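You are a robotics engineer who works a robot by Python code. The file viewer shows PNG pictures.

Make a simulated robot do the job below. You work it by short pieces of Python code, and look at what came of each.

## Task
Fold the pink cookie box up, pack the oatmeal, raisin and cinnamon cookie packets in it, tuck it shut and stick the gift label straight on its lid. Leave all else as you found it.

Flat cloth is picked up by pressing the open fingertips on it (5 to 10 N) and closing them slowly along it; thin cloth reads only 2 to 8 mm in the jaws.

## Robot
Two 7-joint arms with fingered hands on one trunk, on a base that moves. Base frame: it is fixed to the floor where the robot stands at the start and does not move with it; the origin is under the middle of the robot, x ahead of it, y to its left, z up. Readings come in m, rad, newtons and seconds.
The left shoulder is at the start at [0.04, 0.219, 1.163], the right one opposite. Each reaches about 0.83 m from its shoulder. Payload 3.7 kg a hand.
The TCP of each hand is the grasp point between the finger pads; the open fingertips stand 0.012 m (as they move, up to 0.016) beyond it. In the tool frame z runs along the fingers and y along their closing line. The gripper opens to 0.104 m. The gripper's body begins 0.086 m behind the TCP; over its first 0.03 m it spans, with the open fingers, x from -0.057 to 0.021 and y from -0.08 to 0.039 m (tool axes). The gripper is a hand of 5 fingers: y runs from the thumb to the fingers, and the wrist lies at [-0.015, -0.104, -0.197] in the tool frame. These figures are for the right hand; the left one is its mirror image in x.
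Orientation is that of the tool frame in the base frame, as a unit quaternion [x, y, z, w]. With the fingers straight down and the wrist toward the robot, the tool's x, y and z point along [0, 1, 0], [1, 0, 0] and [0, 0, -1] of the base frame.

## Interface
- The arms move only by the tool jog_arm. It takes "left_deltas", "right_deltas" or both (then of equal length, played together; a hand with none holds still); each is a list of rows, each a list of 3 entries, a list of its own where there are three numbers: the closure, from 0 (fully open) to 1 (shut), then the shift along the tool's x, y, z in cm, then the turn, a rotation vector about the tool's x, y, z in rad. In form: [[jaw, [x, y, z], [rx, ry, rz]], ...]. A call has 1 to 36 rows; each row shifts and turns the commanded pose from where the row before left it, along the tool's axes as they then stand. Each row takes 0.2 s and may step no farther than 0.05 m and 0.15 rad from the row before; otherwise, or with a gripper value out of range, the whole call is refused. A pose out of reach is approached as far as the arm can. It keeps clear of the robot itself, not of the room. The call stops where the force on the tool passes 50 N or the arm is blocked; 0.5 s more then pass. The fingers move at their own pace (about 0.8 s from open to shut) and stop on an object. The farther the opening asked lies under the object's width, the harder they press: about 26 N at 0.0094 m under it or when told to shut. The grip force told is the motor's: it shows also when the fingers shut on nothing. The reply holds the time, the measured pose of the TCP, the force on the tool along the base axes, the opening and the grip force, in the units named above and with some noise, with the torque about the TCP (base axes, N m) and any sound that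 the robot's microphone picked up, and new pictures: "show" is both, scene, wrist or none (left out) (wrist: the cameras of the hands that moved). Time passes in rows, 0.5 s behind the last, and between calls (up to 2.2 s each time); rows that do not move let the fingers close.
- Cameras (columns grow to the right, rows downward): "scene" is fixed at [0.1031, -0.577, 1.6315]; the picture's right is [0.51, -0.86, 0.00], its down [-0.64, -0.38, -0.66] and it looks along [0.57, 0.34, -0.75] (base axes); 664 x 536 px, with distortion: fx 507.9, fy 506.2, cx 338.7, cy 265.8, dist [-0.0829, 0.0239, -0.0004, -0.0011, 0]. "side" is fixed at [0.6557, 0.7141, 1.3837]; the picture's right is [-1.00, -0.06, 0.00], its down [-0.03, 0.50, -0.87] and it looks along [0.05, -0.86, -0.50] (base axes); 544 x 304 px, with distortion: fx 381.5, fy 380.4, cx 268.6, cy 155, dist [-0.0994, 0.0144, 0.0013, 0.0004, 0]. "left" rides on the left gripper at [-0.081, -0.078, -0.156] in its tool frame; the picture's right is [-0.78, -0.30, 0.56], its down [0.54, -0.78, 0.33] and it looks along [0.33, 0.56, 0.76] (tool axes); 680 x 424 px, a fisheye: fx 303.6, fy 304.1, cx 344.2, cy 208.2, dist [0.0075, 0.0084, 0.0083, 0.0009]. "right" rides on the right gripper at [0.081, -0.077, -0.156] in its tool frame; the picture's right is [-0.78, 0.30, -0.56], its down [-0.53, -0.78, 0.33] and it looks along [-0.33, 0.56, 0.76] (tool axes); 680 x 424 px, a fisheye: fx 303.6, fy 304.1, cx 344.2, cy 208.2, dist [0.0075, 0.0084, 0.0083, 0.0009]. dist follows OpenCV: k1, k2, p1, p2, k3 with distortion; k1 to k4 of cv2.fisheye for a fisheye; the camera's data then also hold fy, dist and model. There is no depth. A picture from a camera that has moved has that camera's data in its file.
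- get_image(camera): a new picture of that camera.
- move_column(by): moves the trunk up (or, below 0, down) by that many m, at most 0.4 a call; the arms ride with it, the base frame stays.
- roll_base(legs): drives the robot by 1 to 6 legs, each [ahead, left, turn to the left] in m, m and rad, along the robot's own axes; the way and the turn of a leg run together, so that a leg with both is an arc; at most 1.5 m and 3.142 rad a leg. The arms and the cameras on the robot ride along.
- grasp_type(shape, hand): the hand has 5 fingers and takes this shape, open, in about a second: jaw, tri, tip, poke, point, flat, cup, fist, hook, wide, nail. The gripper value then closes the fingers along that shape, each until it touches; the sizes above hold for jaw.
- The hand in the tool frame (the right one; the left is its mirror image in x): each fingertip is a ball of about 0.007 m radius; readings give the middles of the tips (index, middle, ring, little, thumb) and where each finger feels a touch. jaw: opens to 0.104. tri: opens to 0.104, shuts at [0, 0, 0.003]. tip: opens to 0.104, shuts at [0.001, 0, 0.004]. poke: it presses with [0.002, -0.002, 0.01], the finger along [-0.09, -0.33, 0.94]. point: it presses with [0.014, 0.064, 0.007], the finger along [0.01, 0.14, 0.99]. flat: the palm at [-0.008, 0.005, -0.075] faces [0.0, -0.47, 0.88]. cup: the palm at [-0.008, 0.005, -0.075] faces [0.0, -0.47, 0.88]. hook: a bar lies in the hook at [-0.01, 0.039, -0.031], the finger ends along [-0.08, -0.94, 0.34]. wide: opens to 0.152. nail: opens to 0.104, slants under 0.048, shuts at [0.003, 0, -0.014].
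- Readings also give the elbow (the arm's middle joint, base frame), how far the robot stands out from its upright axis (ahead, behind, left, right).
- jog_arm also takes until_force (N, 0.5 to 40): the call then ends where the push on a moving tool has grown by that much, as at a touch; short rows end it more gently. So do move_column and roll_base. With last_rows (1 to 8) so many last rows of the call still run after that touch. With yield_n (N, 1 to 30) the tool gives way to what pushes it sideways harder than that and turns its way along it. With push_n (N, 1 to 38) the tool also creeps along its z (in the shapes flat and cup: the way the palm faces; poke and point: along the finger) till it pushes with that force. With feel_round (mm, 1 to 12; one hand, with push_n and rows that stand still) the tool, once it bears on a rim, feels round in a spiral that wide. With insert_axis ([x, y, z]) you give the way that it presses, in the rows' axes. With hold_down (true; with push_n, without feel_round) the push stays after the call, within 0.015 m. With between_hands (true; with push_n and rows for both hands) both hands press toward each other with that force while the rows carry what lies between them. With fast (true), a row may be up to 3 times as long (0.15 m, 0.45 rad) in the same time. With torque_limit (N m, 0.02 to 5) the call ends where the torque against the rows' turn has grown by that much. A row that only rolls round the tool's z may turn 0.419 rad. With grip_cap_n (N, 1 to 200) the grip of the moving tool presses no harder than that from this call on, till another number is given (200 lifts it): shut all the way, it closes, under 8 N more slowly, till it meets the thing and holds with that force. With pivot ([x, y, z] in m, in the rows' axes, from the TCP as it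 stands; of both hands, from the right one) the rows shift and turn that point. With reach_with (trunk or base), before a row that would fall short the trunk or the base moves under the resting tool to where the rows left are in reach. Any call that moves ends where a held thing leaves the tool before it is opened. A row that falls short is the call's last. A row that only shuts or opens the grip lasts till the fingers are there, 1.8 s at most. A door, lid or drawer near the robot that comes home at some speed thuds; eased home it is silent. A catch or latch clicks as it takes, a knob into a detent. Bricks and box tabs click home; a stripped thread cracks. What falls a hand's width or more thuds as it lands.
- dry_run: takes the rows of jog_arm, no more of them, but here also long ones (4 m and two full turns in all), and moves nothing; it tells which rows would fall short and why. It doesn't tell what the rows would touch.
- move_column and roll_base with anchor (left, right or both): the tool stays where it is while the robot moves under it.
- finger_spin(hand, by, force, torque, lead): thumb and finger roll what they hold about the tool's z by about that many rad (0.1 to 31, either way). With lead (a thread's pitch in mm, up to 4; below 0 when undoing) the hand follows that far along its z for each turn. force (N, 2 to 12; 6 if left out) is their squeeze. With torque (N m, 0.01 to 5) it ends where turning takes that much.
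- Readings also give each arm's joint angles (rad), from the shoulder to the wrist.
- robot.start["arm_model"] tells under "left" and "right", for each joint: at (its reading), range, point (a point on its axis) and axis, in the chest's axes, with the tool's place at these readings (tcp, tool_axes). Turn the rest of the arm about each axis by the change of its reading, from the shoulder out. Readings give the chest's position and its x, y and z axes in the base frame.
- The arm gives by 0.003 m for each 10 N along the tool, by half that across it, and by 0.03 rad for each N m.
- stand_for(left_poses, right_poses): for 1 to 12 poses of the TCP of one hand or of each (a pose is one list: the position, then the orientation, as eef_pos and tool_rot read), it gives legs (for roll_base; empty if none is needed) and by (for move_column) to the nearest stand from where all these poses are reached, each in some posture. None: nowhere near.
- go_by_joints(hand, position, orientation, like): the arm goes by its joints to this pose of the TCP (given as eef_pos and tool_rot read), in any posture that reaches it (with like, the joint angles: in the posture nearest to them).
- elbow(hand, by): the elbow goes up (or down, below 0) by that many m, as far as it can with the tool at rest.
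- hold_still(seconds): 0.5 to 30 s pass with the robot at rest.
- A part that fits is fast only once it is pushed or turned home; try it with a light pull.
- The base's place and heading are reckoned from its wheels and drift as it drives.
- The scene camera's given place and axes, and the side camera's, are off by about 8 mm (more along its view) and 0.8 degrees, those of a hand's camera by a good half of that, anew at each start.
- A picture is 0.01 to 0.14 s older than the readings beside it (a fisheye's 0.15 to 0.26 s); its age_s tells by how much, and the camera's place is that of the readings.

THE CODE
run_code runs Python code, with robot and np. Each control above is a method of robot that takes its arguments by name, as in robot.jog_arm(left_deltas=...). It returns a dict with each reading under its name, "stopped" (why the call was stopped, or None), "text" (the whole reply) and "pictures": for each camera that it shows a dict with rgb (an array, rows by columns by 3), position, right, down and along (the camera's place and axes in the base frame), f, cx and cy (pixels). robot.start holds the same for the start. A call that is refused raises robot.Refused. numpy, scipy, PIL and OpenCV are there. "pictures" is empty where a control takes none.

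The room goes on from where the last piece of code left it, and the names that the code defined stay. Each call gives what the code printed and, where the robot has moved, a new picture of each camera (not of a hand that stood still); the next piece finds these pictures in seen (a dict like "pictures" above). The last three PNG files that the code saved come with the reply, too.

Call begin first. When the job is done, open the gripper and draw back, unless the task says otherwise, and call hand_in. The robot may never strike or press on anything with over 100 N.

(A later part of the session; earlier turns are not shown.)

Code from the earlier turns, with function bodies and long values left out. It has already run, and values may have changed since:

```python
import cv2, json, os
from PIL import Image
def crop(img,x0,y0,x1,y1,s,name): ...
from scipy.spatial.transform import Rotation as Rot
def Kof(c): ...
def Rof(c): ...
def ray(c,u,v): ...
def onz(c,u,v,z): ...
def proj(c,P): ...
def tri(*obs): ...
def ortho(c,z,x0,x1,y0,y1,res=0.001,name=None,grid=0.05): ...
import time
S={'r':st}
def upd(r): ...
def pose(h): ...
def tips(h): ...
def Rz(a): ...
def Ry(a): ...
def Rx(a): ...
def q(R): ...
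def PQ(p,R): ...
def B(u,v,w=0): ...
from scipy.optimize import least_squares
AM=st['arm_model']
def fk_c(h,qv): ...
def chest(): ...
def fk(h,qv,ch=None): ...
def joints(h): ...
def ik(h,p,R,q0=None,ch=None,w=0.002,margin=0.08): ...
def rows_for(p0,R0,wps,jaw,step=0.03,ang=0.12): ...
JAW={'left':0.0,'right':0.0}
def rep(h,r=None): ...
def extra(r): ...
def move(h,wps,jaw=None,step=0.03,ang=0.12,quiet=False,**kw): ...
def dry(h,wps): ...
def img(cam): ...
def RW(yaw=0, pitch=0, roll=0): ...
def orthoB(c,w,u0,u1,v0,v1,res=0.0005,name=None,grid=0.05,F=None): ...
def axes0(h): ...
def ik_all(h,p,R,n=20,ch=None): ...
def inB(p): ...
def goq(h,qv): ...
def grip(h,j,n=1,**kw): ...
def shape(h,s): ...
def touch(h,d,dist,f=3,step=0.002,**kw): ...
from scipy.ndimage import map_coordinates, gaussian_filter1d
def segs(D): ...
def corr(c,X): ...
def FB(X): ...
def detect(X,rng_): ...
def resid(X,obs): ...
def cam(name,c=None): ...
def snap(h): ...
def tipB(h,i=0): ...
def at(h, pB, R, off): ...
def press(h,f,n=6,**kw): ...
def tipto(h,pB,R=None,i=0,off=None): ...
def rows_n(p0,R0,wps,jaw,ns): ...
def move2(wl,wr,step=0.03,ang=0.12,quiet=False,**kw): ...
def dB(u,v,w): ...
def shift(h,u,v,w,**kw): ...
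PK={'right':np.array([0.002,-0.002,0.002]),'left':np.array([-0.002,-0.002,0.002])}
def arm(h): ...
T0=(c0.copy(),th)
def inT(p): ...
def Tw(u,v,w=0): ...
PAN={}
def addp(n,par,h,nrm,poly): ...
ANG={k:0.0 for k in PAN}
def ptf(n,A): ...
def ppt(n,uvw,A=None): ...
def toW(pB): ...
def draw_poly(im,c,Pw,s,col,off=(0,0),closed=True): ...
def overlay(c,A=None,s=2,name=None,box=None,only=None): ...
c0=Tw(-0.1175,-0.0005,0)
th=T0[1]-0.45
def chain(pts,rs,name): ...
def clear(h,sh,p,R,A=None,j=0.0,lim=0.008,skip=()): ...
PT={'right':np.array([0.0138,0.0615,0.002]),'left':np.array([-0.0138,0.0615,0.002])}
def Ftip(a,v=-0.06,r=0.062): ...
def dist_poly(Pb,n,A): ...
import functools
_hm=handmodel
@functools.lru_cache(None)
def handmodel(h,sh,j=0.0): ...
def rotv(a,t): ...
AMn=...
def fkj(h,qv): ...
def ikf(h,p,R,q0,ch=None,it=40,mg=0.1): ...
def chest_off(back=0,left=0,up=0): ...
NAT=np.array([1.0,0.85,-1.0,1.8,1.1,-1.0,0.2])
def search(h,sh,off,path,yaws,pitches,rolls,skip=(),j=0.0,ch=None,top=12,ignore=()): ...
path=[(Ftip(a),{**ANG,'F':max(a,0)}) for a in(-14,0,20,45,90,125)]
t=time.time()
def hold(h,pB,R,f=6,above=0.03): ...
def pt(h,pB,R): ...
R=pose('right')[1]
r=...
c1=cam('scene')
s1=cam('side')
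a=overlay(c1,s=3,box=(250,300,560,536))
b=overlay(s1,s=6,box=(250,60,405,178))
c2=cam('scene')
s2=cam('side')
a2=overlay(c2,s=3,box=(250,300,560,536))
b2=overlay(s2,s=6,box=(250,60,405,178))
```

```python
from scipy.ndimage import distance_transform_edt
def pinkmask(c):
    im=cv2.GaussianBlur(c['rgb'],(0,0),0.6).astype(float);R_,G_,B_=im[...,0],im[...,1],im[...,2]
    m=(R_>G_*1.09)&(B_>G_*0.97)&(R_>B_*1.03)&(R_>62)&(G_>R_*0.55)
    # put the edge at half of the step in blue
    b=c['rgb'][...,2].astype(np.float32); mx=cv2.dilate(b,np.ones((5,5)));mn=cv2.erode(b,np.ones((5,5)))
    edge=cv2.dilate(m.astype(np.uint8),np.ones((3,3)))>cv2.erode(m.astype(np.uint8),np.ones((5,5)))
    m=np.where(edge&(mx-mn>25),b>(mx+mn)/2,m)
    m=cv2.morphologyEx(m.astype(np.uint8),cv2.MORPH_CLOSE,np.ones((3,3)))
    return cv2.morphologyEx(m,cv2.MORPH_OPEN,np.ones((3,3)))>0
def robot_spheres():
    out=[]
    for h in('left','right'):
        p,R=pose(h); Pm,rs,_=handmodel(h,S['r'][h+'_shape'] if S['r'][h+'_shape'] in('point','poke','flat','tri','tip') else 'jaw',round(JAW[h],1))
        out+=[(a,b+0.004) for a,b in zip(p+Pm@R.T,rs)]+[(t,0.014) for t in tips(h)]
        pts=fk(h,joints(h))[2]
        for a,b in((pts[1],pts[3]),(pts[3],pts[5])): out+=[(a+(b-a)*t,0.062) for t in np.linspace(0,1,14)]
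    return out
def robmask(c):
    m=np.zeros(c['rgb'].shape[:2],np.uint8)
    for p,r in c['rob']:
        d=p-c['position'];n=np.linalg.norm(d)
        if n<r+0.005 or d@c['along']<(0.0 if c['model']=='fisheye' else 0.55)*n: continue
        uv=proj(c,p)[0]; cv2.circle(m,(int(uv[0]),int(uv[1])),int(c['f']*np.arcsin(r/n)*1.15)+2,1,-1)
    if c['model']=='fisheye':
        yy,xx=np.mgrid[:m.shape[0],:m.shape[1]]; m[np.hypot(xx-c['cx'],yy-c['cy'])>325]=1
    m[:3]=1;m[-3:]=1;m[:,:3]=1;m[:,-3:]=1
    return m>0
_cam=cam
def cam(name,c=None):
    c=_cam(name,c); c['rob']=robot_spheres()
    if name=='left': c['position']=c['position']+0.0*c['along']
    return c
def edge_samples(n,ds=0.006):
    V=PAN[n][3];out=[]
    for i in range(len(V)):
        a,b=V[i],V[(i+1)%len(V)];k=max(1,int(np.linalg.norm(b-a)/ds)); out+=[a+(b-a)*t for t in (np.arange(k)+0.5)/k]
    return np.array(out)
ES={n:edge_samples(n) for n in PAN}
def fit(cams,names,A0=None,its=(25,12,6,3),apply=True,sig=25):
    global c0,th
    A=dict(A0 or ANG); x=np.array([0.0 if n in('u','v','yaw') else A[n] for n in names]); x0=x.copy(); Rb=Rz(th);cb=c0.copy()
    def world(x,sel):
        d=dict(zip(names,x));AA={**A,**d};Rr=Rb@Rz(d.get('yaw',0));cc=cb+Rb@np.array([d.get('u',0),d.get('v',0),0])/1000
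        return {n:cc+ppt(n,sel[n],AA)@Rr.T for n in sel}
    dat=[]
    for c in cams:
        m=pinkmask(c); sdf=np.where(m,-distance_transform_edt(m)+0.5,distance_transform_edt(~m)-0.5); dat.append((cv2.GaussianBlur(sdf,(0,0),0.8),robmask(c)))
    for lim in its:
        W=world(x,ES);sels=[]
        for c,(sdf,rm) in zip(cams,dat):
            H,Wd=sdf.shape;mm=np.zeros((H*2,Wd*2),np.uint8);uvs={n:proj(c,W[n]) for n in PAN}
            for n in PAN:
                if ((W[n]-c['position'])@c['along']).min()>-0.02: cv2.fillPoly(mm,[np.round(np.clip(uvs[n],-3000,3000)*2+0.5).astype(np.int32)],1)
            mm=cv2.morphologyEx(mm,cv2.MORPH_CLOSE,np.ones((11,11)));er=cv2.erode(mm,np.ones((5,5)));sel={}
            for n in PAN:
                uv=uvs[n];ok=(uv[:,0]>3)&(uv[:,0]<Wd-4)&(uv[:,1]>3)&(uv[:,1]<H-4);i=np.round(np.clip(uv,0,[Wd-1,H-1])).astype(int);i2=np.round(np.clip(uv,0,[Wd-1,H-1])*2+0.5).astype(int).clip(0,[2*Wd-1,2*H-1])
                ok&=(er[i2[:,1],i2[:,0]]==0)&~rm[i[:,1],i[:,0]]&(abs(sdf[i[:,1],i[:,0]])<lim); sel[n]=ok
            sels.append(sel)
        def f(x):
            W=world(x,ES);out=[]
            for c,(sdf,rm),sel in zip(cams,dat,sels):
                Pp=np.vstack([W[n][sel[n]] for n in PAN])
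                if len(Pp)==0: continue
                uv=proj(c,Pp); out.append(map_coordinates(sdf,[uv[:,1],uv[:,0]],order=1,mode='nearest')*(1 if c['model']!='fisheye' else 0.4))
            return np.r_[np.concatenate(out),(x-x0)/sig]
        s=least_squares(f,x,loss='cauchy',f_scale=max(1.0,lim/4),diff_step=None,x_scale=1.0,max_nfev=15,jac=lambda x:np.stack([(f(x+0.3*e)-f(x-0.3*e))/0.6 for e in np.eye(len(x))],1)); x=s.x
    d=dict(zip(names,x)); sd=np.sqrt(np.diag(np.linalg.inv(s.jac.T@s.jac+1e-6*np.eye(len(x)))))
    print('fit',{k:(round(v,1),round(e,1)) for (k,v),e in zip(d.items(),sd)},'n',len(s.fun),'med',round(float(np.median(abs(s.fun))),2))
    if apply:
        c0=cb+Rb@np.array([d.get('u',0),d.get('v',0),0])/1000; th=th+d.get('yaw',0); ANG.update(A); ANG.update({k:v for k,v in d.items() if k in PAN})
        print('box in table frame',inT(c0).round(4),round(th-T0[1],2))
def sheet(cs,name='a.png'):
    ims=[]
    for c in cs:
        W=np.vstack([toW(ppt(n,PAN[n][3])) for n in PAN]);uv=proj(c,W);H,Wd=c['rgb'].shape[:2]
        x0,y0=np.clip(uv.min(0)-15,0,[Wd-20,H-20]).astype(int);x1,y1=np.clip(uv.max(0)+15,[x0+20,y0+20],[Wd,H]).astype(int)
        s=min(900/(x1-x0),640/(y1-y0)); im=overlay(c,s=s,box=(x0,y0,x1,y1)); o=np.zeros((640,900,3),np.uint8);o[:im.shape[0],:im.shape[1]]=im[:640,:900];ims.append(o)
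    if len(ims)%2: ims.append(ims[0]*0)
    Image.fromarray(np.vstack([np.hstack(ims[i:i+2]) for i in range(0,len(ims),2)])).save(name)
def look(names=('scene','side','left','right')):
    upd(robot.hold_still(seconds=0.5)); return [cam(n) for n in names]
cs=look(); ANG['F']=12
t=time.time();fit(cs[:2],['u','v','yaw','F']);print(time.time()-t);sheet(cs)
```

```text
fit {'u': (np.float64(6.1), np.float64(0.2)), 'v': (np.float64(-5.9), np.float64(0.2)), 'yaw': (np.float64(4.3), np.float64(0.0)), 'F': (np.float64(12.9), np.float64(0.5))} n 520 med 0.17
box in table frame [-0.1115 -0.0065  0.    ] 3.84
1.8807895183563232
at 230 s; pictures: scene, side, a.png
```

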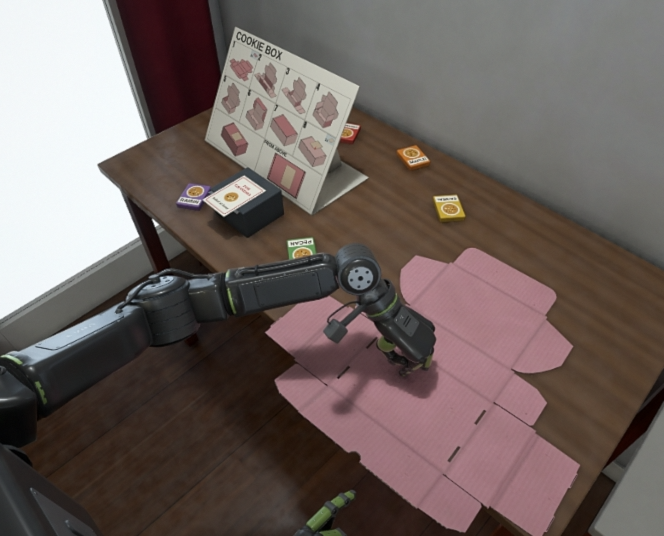

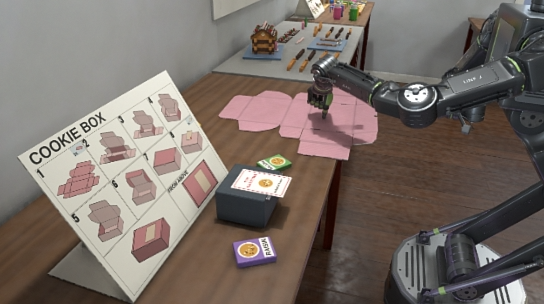

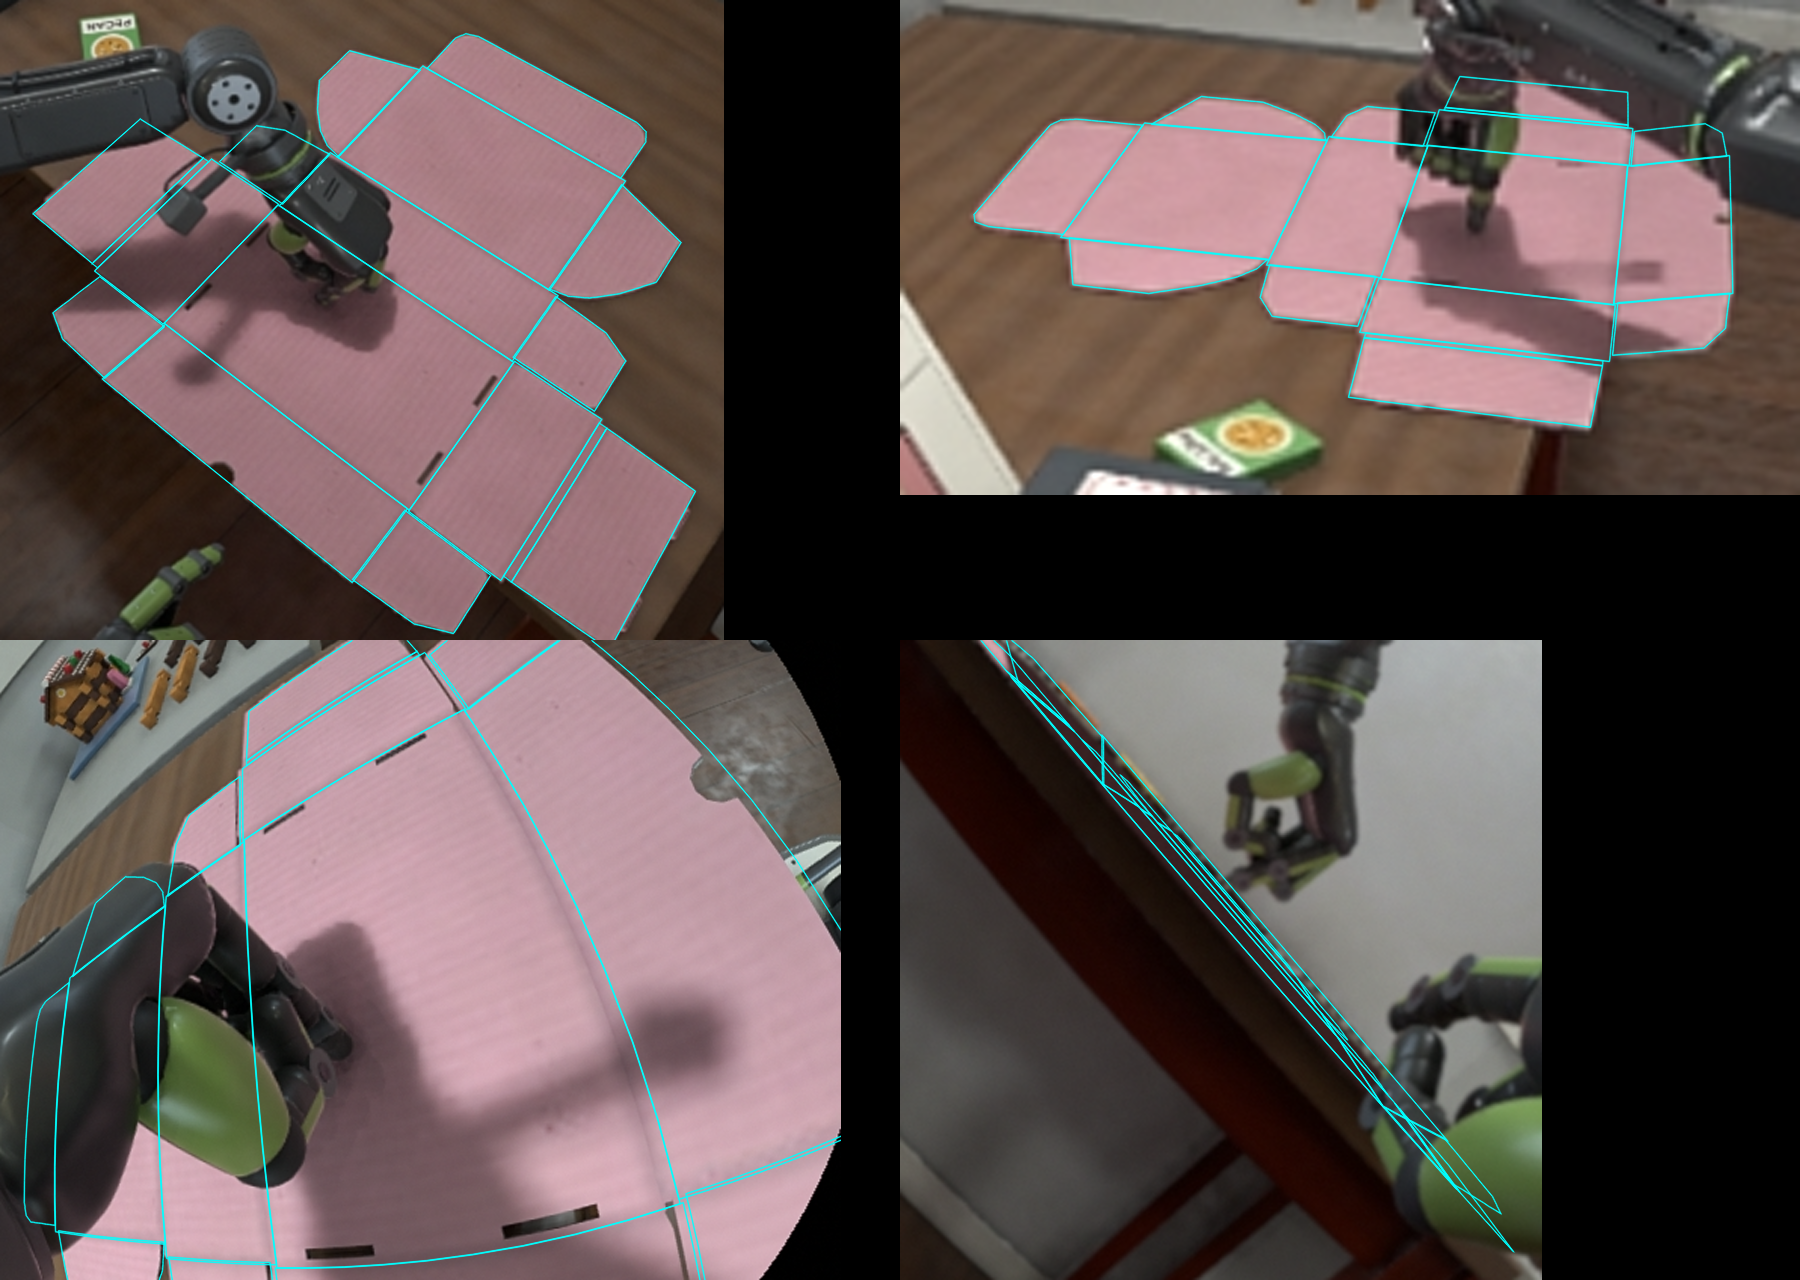

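```python
def holdj(h,pB,R,f=18,above=0.03,n=8):
    move(h,[(at(h,(pB[0],pB[1],above),R,(0,0,0.01)),R)],quiet=True)
    touch(h,[0,0,-1],above+0.008,3,quiet=True)
    r=upd(robot.jog_arm(**{h+'_deltas':[[JAW[h],[0,0,0],[0,0,0]]]*n},push_n=f,hold_down=True)); print('hold',h,inB(pose(h)[0]),r[h+'_contact_force'],r.get(h+'_touch')); print(r[h+'_fingertips'])
shift('left',0,0,0.04,quiet=True); shape('left','jaw')
R=RW(-80); print(ikf('left',at('left',(0,-0.02,0),R,(0,0,0.01)),R,joints('left')),clear('left','jaw',at('left',(0,-0.02,0),R,(0,0,0.01)),R,{**ANG,'F':125},lim=0.02))
holdj('left',(0.0,-0.02),R,20)
R=RW(12,45,-20)
move('right',[pt('right',(-0.18,-0.025,-0.02),R),pt('right',Ftip(-5,-0.025),R)],quiet=True)
for a0,a1 in((0,30),(35,60),(65,90)):
    r=move('right',[pt('right',Ftip(a,-0.025),R) for a in np.arange(a0,a1+1,5)],step=0.006,quiet=True)
    cs=look(('scene','side')); r=S['r'];print(a1,r['right_mean force'],r['left_mean force'],tipB('right'),inB(pose('left')[0]))
    ANG['F']=a1-5; fit(cs,['u','v','yaw','F'],its=(12,6,3))
sheet(cs+[cam('left')])
```

```text
(array([ 1.1125,  0.2071, -1.0932,  1.1154,  1.3638, -1.1377, -0.6238]), 0.00017427510343500684) {'floor': ('i2', 0), 'F': ('t0', 14), 'table': ('i2', 2)}
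hold left [ 0.0009 -0.0194  0.0066] [-1.8, 6.3, 20.7] [None, [0.0079, 0.0619, 0.0113], None, None, [-0.002, -0.0625, 0.0074]]
[[-0.006, 0.0563, 0.0027], [0.0113, 0.059, 0.0029], [0.0279, 0.0596, 0.0004], [0.0431, 0.0561, -0.0186], [0.0001, -0.0599, 0.0002]]
30 [-0.47, -0.54, -3.86] [-0.45, 5.03, 20.14] [-0.137  -0.0235  0.023 ] [ 0.001  -0.0195  0.0069]
fit {'u': (np.float64(-0.1), np.float64(0.2)), 'v': (np.float64(-0.2), np.float64(0.2)), 'yaw': (np.float64(0.0), np.float64(0.1)), 'F': (np.float64(29.9), np.float64(0.4))} n 506 med 0.19
box in table frame [-0.1115 -0.0066  0.    ] 3.88
60 [-2.47, 0.2, -3.25] [0.64, 2.81, 18.74] [-0.1143 -0.0267  0.0547] [ 0.0012 -0.0215  0.0058]
fit {'u': (np.float64(0.5), np.float64(0.2)), 'v': (np.float64(-1.1), np.float64(0.3)), 'yaw': (np.float64(0.3), np.float64(0.1)), 'F': (np.float64(61.1), np.float64(0.3))} n 496 med 0.2
box in table frame [-0.111  -0.0077  0.    ] 4.14
90 [-3.44, 0.27, -1.9] [0.33, 1.26, 19.55] [-0.0882 -0.0239  0.0642] [ 0.0009 -0.021   0.0064]
fit {'u': (np.float64(-0.3), np.float64(0.2)), 'v': (np.float64(0.1), np.float64(0.3)), 'yaw': (np.float64(-0.0), np.float64(0.1)), 'F': (np.float64(84.7), np.float64(0.6))} n 497 med 0.21
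box in table frame [-0.1113 -0.0076  0.    ] 4.1
at 254 s; pictures: scene, right, left, side, a.png
```

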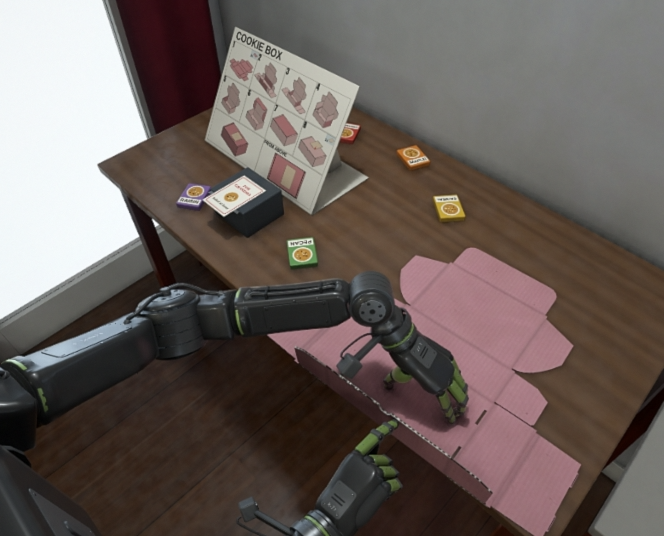

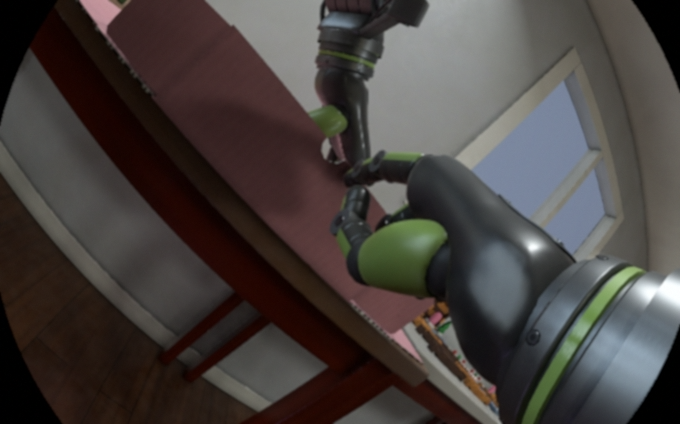

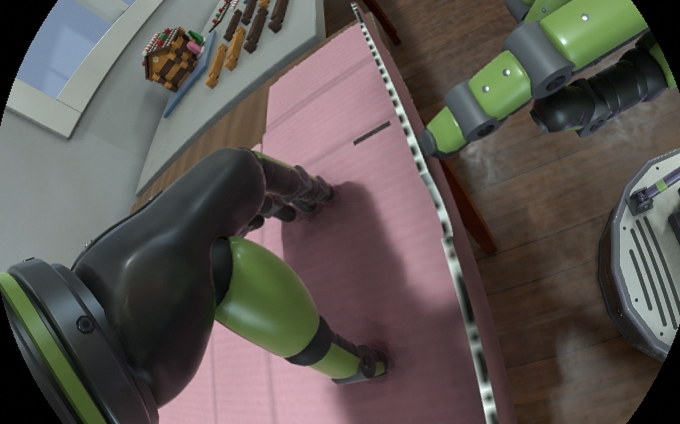

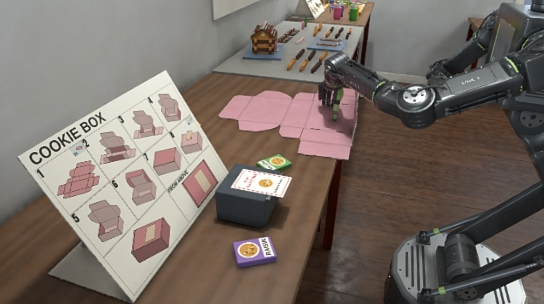

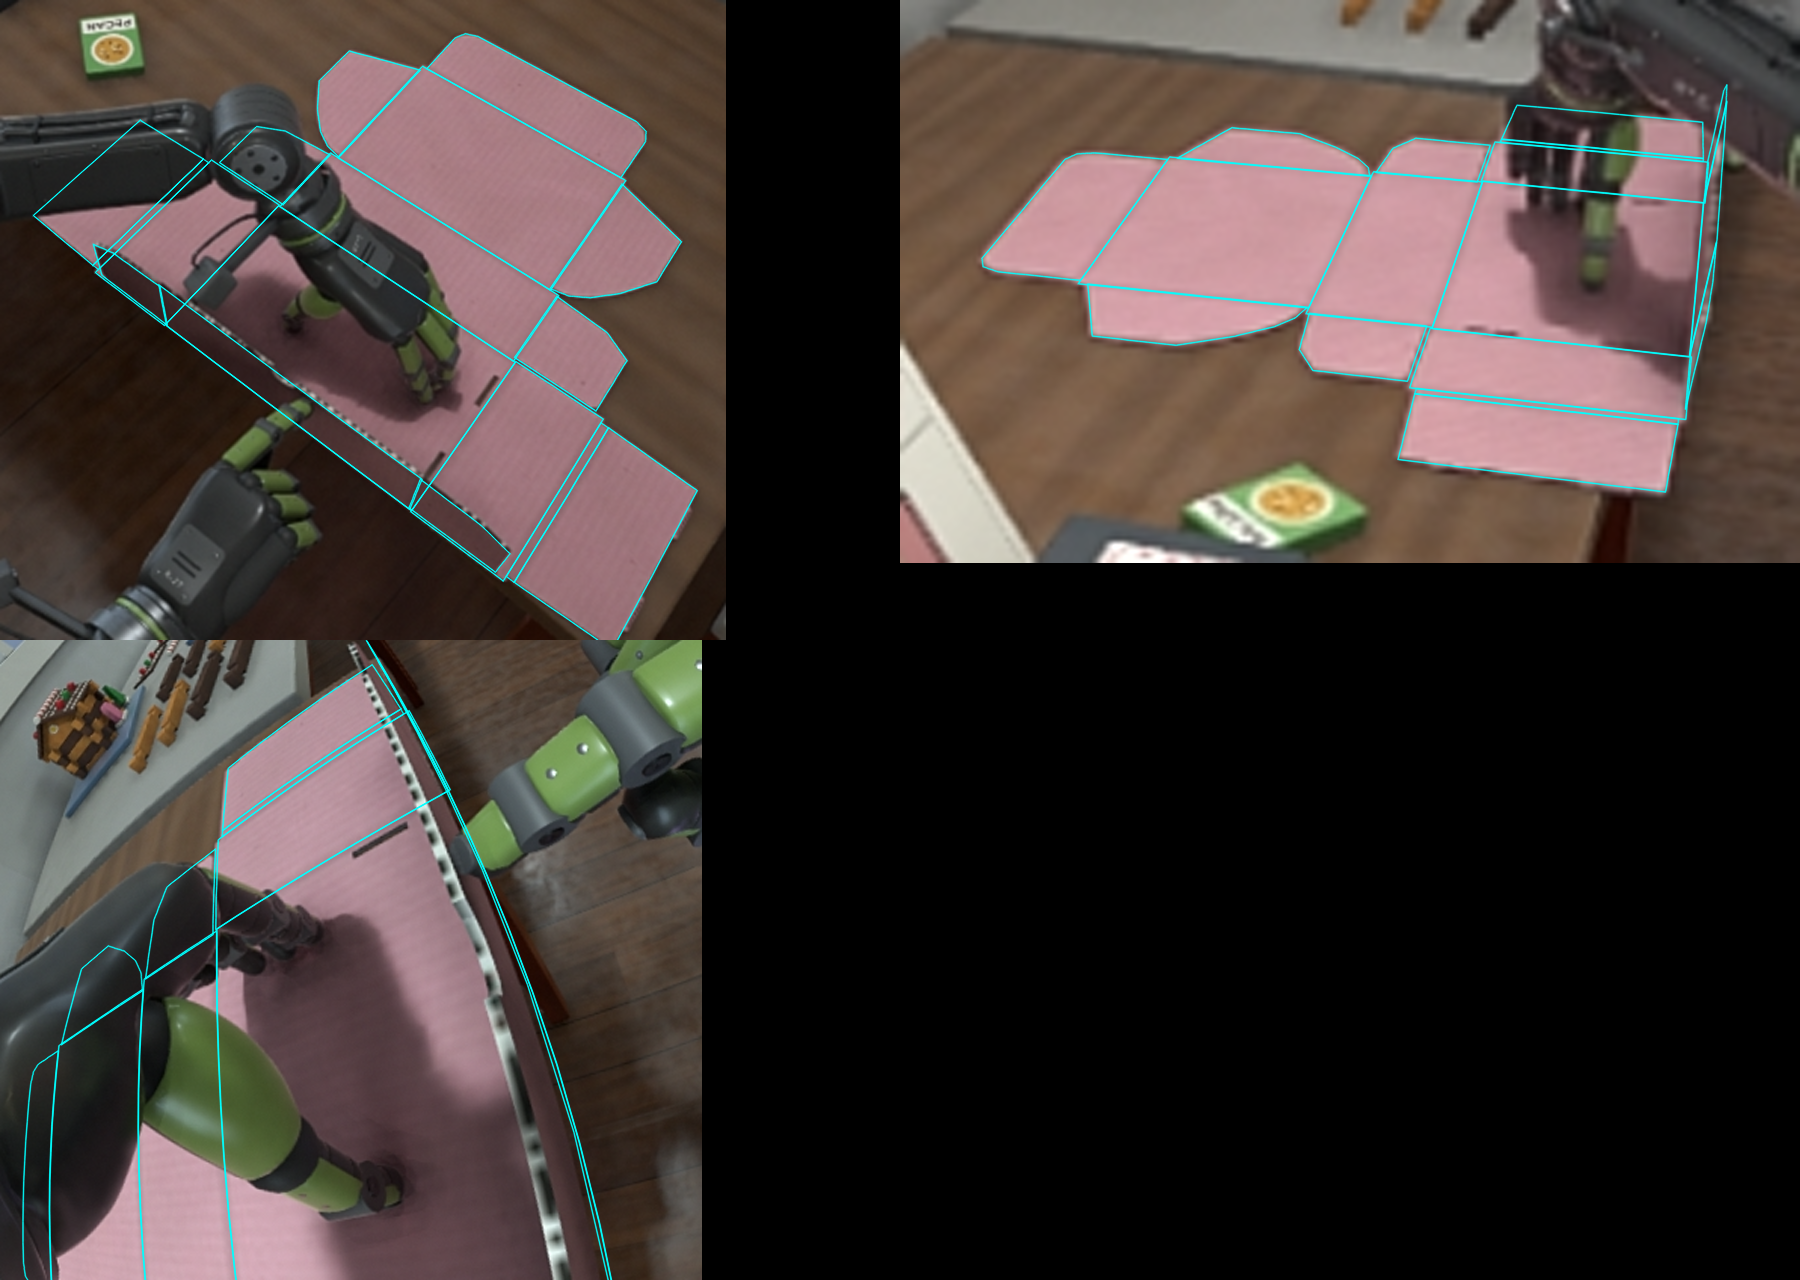

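```python
def scan(cs,n,lo,hi,a,b,others=None):
    # angle at which the flat-blank line a-b of panel n lies on a white (cut) edge
    angs=np.arange(lo,hi,0.5);out=[]
    for c in cs:
        im=c['rgb'].astype(float); wv=im[...,1]-0.8*im[...,0]; rm=robmask(c); sc_=[]
        for t in angs:
            uv=proj(c,toW(ppt(n,np.linspace(list(a)+[-.001],list(b)+[-.001],120),{**ANG,n:t})))
            v=map_coordinates(np.where(rm,0,np.clip(wv,0,40)),[uv[:,1],uv[:,0]],order=1); sc_.append(v.mean())
        out.append((c['hand'],float(angs[int(np.argmax(sc_))]),round(float(max(sc_)),1),round(float(np.median(sc_)),1)))
    print('scan',n,out)
R=pose('right')[1]
scan(look(('scene','left')),'F',60,125,(-.153,-.11),(-.153,.11))
r=move('right',[pt('right',Ftip(a,-0.025),R) for a in np.arange(95,116,5)],step=0.006,quiet=True)
cs=look(('scene','left')); r=S['r'];print(r['right_mean force'],r['left_mean force'],tipB('right'))
scan(cs,'F',60,130,(-.153,-.11),(-.153,.11))
move('right',[pt('right',Ftip(a,-0.025),R) for a in np.arange(110,54,-8)]+[pt('right',(-0.16,-0.025,0.06),R)],step=0.01,quiet=True)
scan(look(('scene','left')),'F',40,125,(-.153,-.11),(-.153,.11))
upd(robot.hold_still(seconds=10))
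cs=look();scan(cs,'F',40,125,(-.153,-.11),(-.153,.11))
ANG['F']=85;sheet(cs)
```

```text
scan F [('scene', 86.5, 6.6, 0.0), ('left', 89.0, 19.9, 0.2)]
[-3.08, -0.22, 0.26] [1.02, 0.53, 19.91] [-0.0595 -0.0246  0.0616]
scan F [('scene', 111.5, 3.6, 0.0), ('left', 115.0, 15.3, 0.4)]
scan F [('scene', 78.5, 11.4, 0.0), ('left', 82.5, 24.7, 2.2)]
scan F [('scene', 78.5, 11.3, 0.0), ('side', 80.5, 0.3, 0.0), ('left', 81.5, 24.4, 2.3), ('right', 86.5, 9.2, 0.0)]
at 278 s; pictures: scene, right, side, a.png
```

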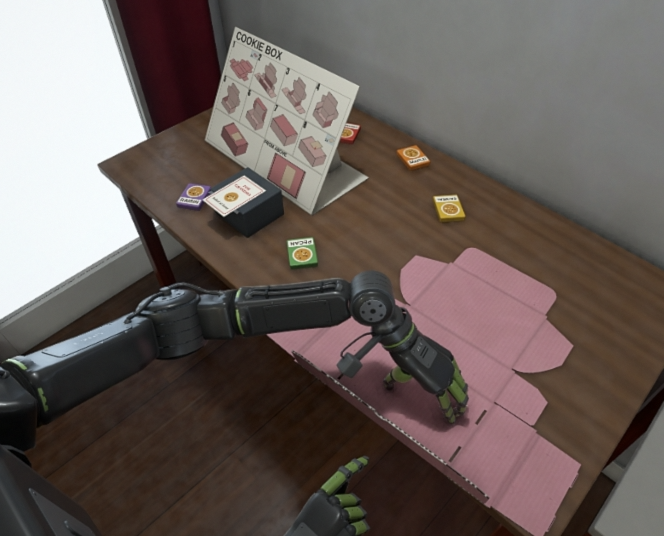

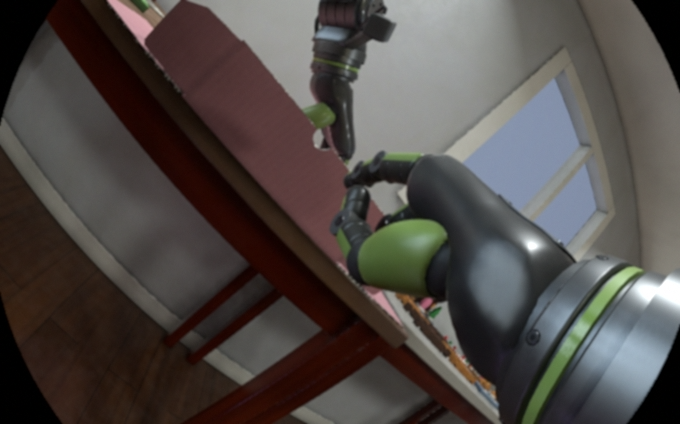

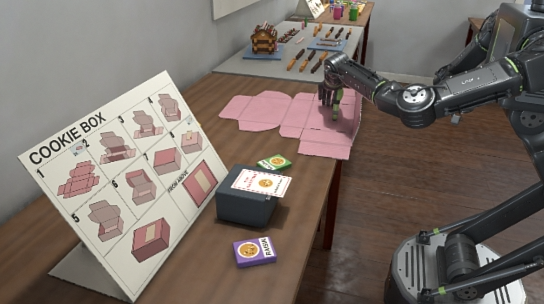

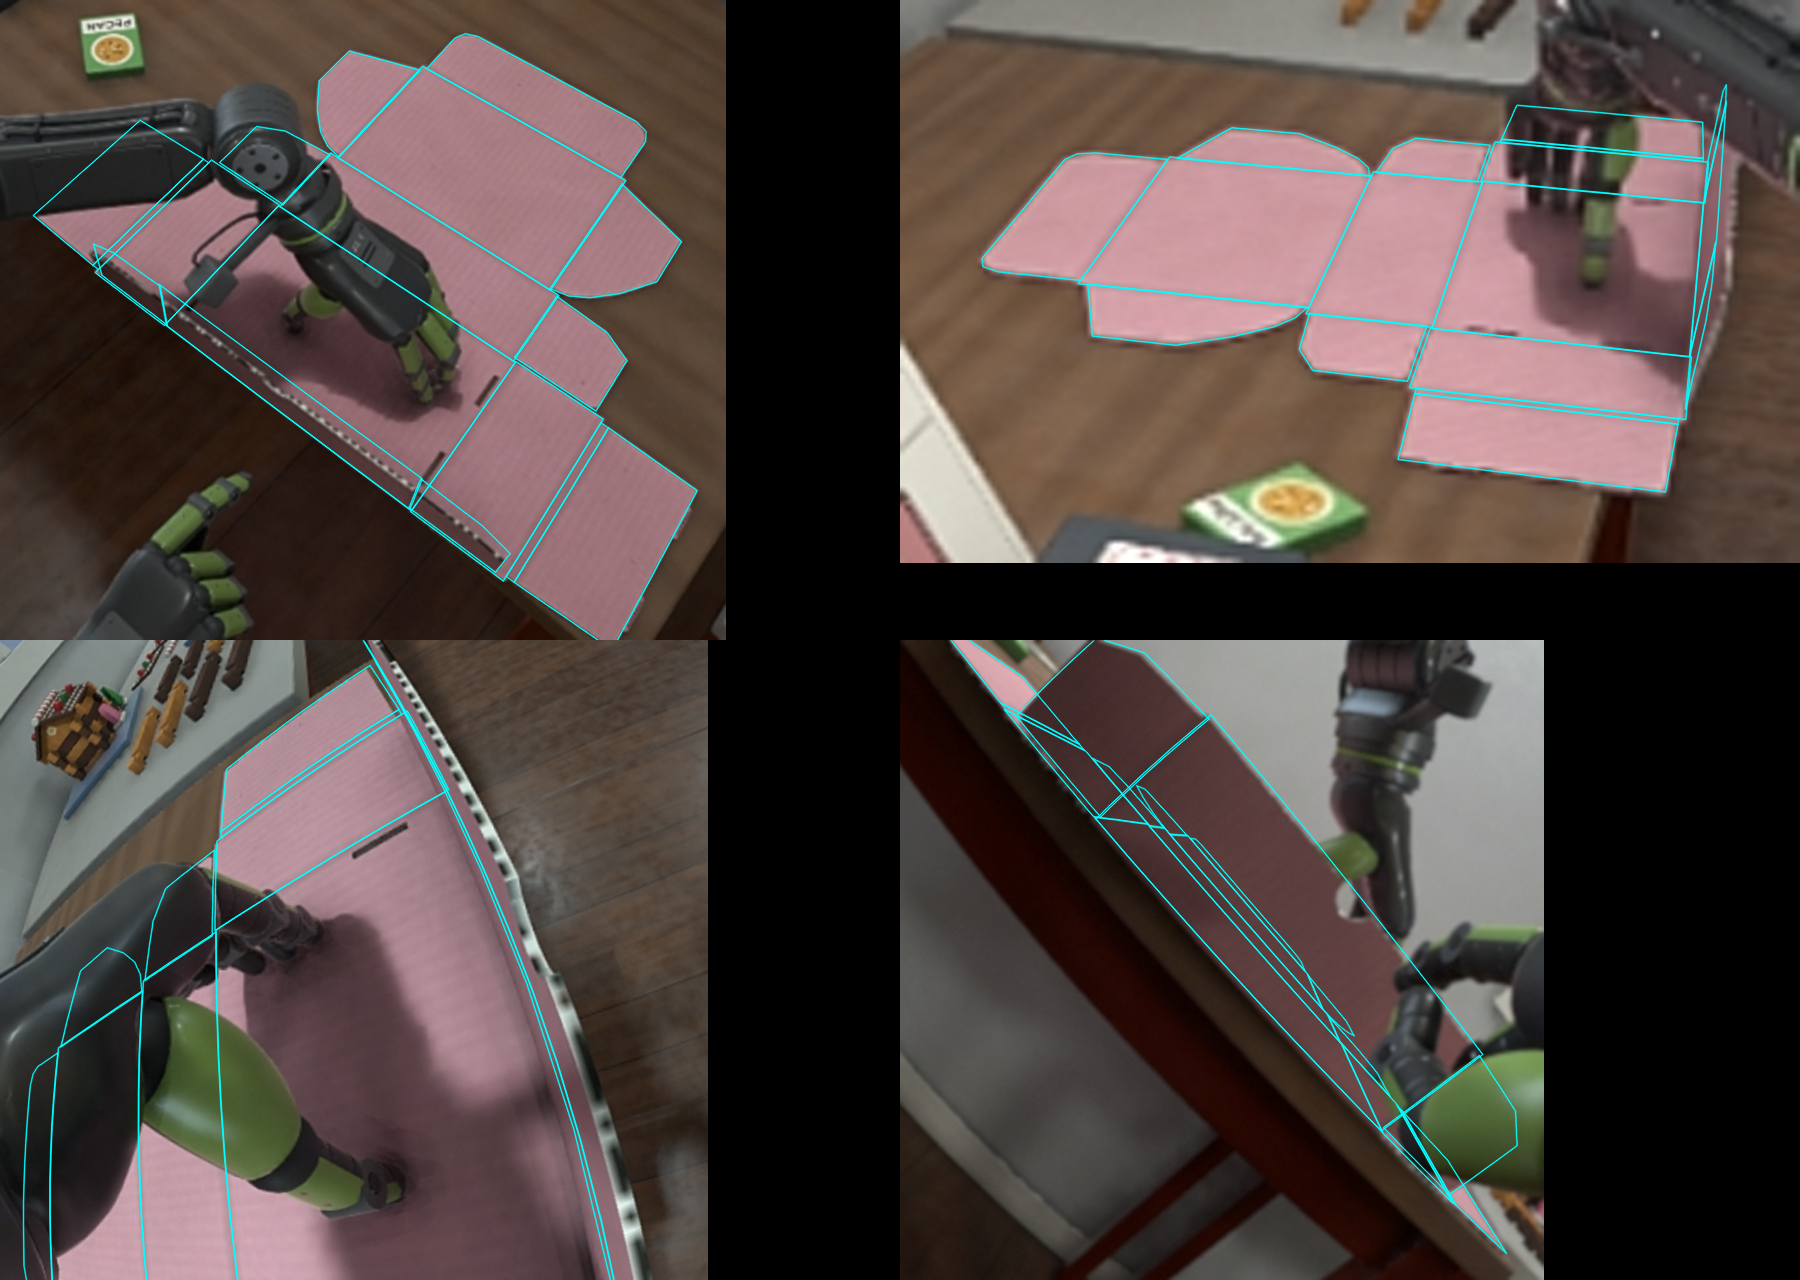

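```python
R=pose('right')[1]
r=move('right',[pt('right',Ftip(a,-0.025),R) for a in [75]+list(np.arange(84,125,5))],step=0.008,quiet=True)
cs=look(('scene','left')); r=S['r'];print(r['right_mean force'],r['left_mean force'],tipB('right'))
scan(cs,'F',60,135,(-.153,-.11),(-.153,.11))
move('right',[pt('right',Ftip(a,-0.025),R) for a in np.arange(116,70,-8)]+[pt('right',(-0.16,-0.025,0.06),R)],step=0.01,quiet=True)
cs=look();scan(cs,'F',40,125,(-.153,-.11),(-.153,.11))
```

```text
[-2.48, 0.43, 0.51] [1.28, 1.04, 19.46] [-0.0507 -0.0224  0.0583]
scan F [('scene', 118.5, 1.8, 0.0), ('left', 122.5, 11.2, 0.3)]
scan F [('scene', 87.0, 8.4, 0.0), ('side', 88.0, 0.3, 0.0), ('left', 89.5, 26.0, 2.1), ('right', 86.0, 6.2, 0.0)]
at 290 s; pictures: scene, right, side
```

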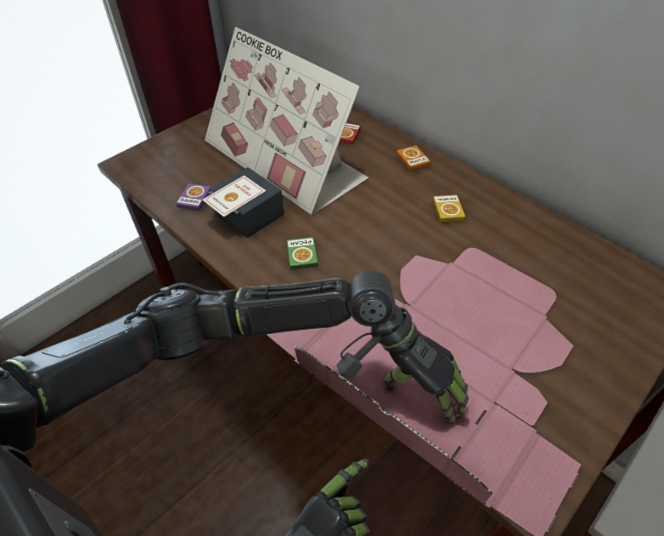

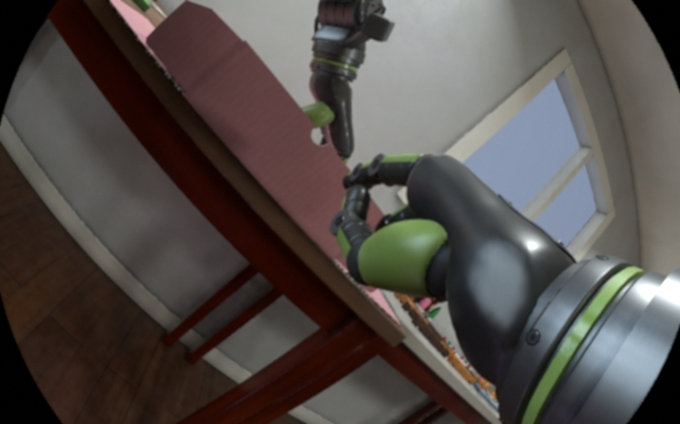

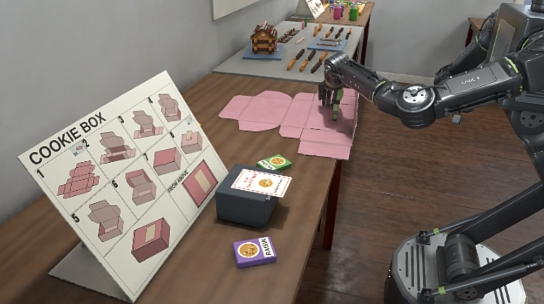

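```python
ANG['F']=87.5
shift('left',0,0,0.13,quiet=True)
move('left',[(B(0.0,0.2,0.15),RW(-45))],quiet=True)
R=pose('right')[1]
wp=[pt('right',(-0.15,-0.1,0.17),R),pt('right',(0.0,-0.2,0.17),RW(45,20))]
dry('right',wp)
move('right',wp);arm('right');arm('left')
r=upd(robot.roll_base(legs=[[0.2,0,0]])); print(r['robot x, y, heading'],r['stopped'])
print(inB(chest()[0]))
cs=look(); sheet(cs)
def Ttip(a,v=-0.088,r=0.052): return ppt('tuck',(0.303+r,v,-0.0095),{**ANG,'tuck':a})
path=[(Ttip(a),{**ANG,'tuck':a}) for a in(25,45,70,90,115,138)]
search('right','point',PT['right'],path,(35,45,55,65,75),(10,20,30),(-20,0,20),skip=('i1','i2'))
```

```text
right hand would fall short: row 2, 3, 4, 5, 6, 7, 8, 9, 10 (row 2: joint 4 at its end (1 is at the shoulder); short by 0.018 m and 0.0 rad; another posture of the arm reaches the last pose; with reach_with the robot looks for a place from which the rows are in reach)
right fingertips at the last pose, as now bent (base frame): [[0.47, -0.672, 1.019], [0.413, -0.74, 1.05], [0.418, -0.754, 1.053], [0.424, -0.765, 1.057], [0.435, -0.69, 1.034]]
   > right hand out of reach, approached as far as the arm can: row 3 (row 3: joint 4 at its end (1 is at the shoulder); short by 0.009 m and 0.0 rad)
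   > right joints allow a turn about the tool's z of: [1.571, 0.0]
right p [ 0.2949 -0.5264  0.9267] F [0.6, 0.2, 0.0] M [-0.03, -0.01, 0.01] gap 0.0 gf 0.0 stop None
right q [ 0.499  0.668 -1.501  2.513 -0.927 -1.703  1.065] elbowB [-0.418 -0.36   0.086] wristB [-0.415 -0.073  0.145]
left q [ 1.168  0.805 -0.88   1.682  1.309 -1.337  0.017] elbowB [-0.268  0.469  0.235] wristB [-0.065  0.288  0.347]
[0.1534, -0.3816, -0.233] None
[-0.3548  0.0364  0.3142]
8 table:i2 (55, 20, -20) [ 0.98  0.76 -1.16  1.52  1.2  -0.49 -0.43]
7 tuck:i0 (35, 10, -20) [ 0.98  0.65 -1.11  1.71  0.58 -0.99  0.28]
7 tuck:i0 (35, 10, 0) [ 1.01  0.68 -1.05  1.51  1.11 -0.86  0.03]
7 tuck:i0 (35, 20, 0) [ 0.9   0.73 -1.04  1.56  1.08 -0.61  0.01]
7 tuck:i0 (45, 10, -20) [ 1.    0.68 -1.1   1.63  0.81 -0.85 -0.01]
7 tuck:i0 (45, 10, 0) [ 1.05  0.65 -1.06  1.36  1.4  -0.86 -0.35]
7 tuck:i0 (45, 20, -20) [ 0.86  0.72 -1.03  1.66  0.71 -0.63  0.03]
7 tuck:i0 (45, 20, 0) [ 0.95  0.7  -1.04  1.39  1.52 -0.65 -0.5 ]
7 tuck:i0 (55, 10, -20) [ 1.05  0.7  -1.13  1.52  1.12 -0.75 -0.38]
7 tuck:i0 (65, 10, -20) [ 1.07  0.67 -1.1   1.36  1.44 -0.78 -0.81]
7 tuck:i0 (65, 20, -20) [ 0.96  0.69 -1.04  1.35  1.64 -0.62 -1.01]
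6 tuck:i0 (35, 10, 20) [ 1.    0.62 -0.97  1.22  1.64 -0.92 -0.33]
at 300 s; pictures: scene, right, left, side, a.png
```

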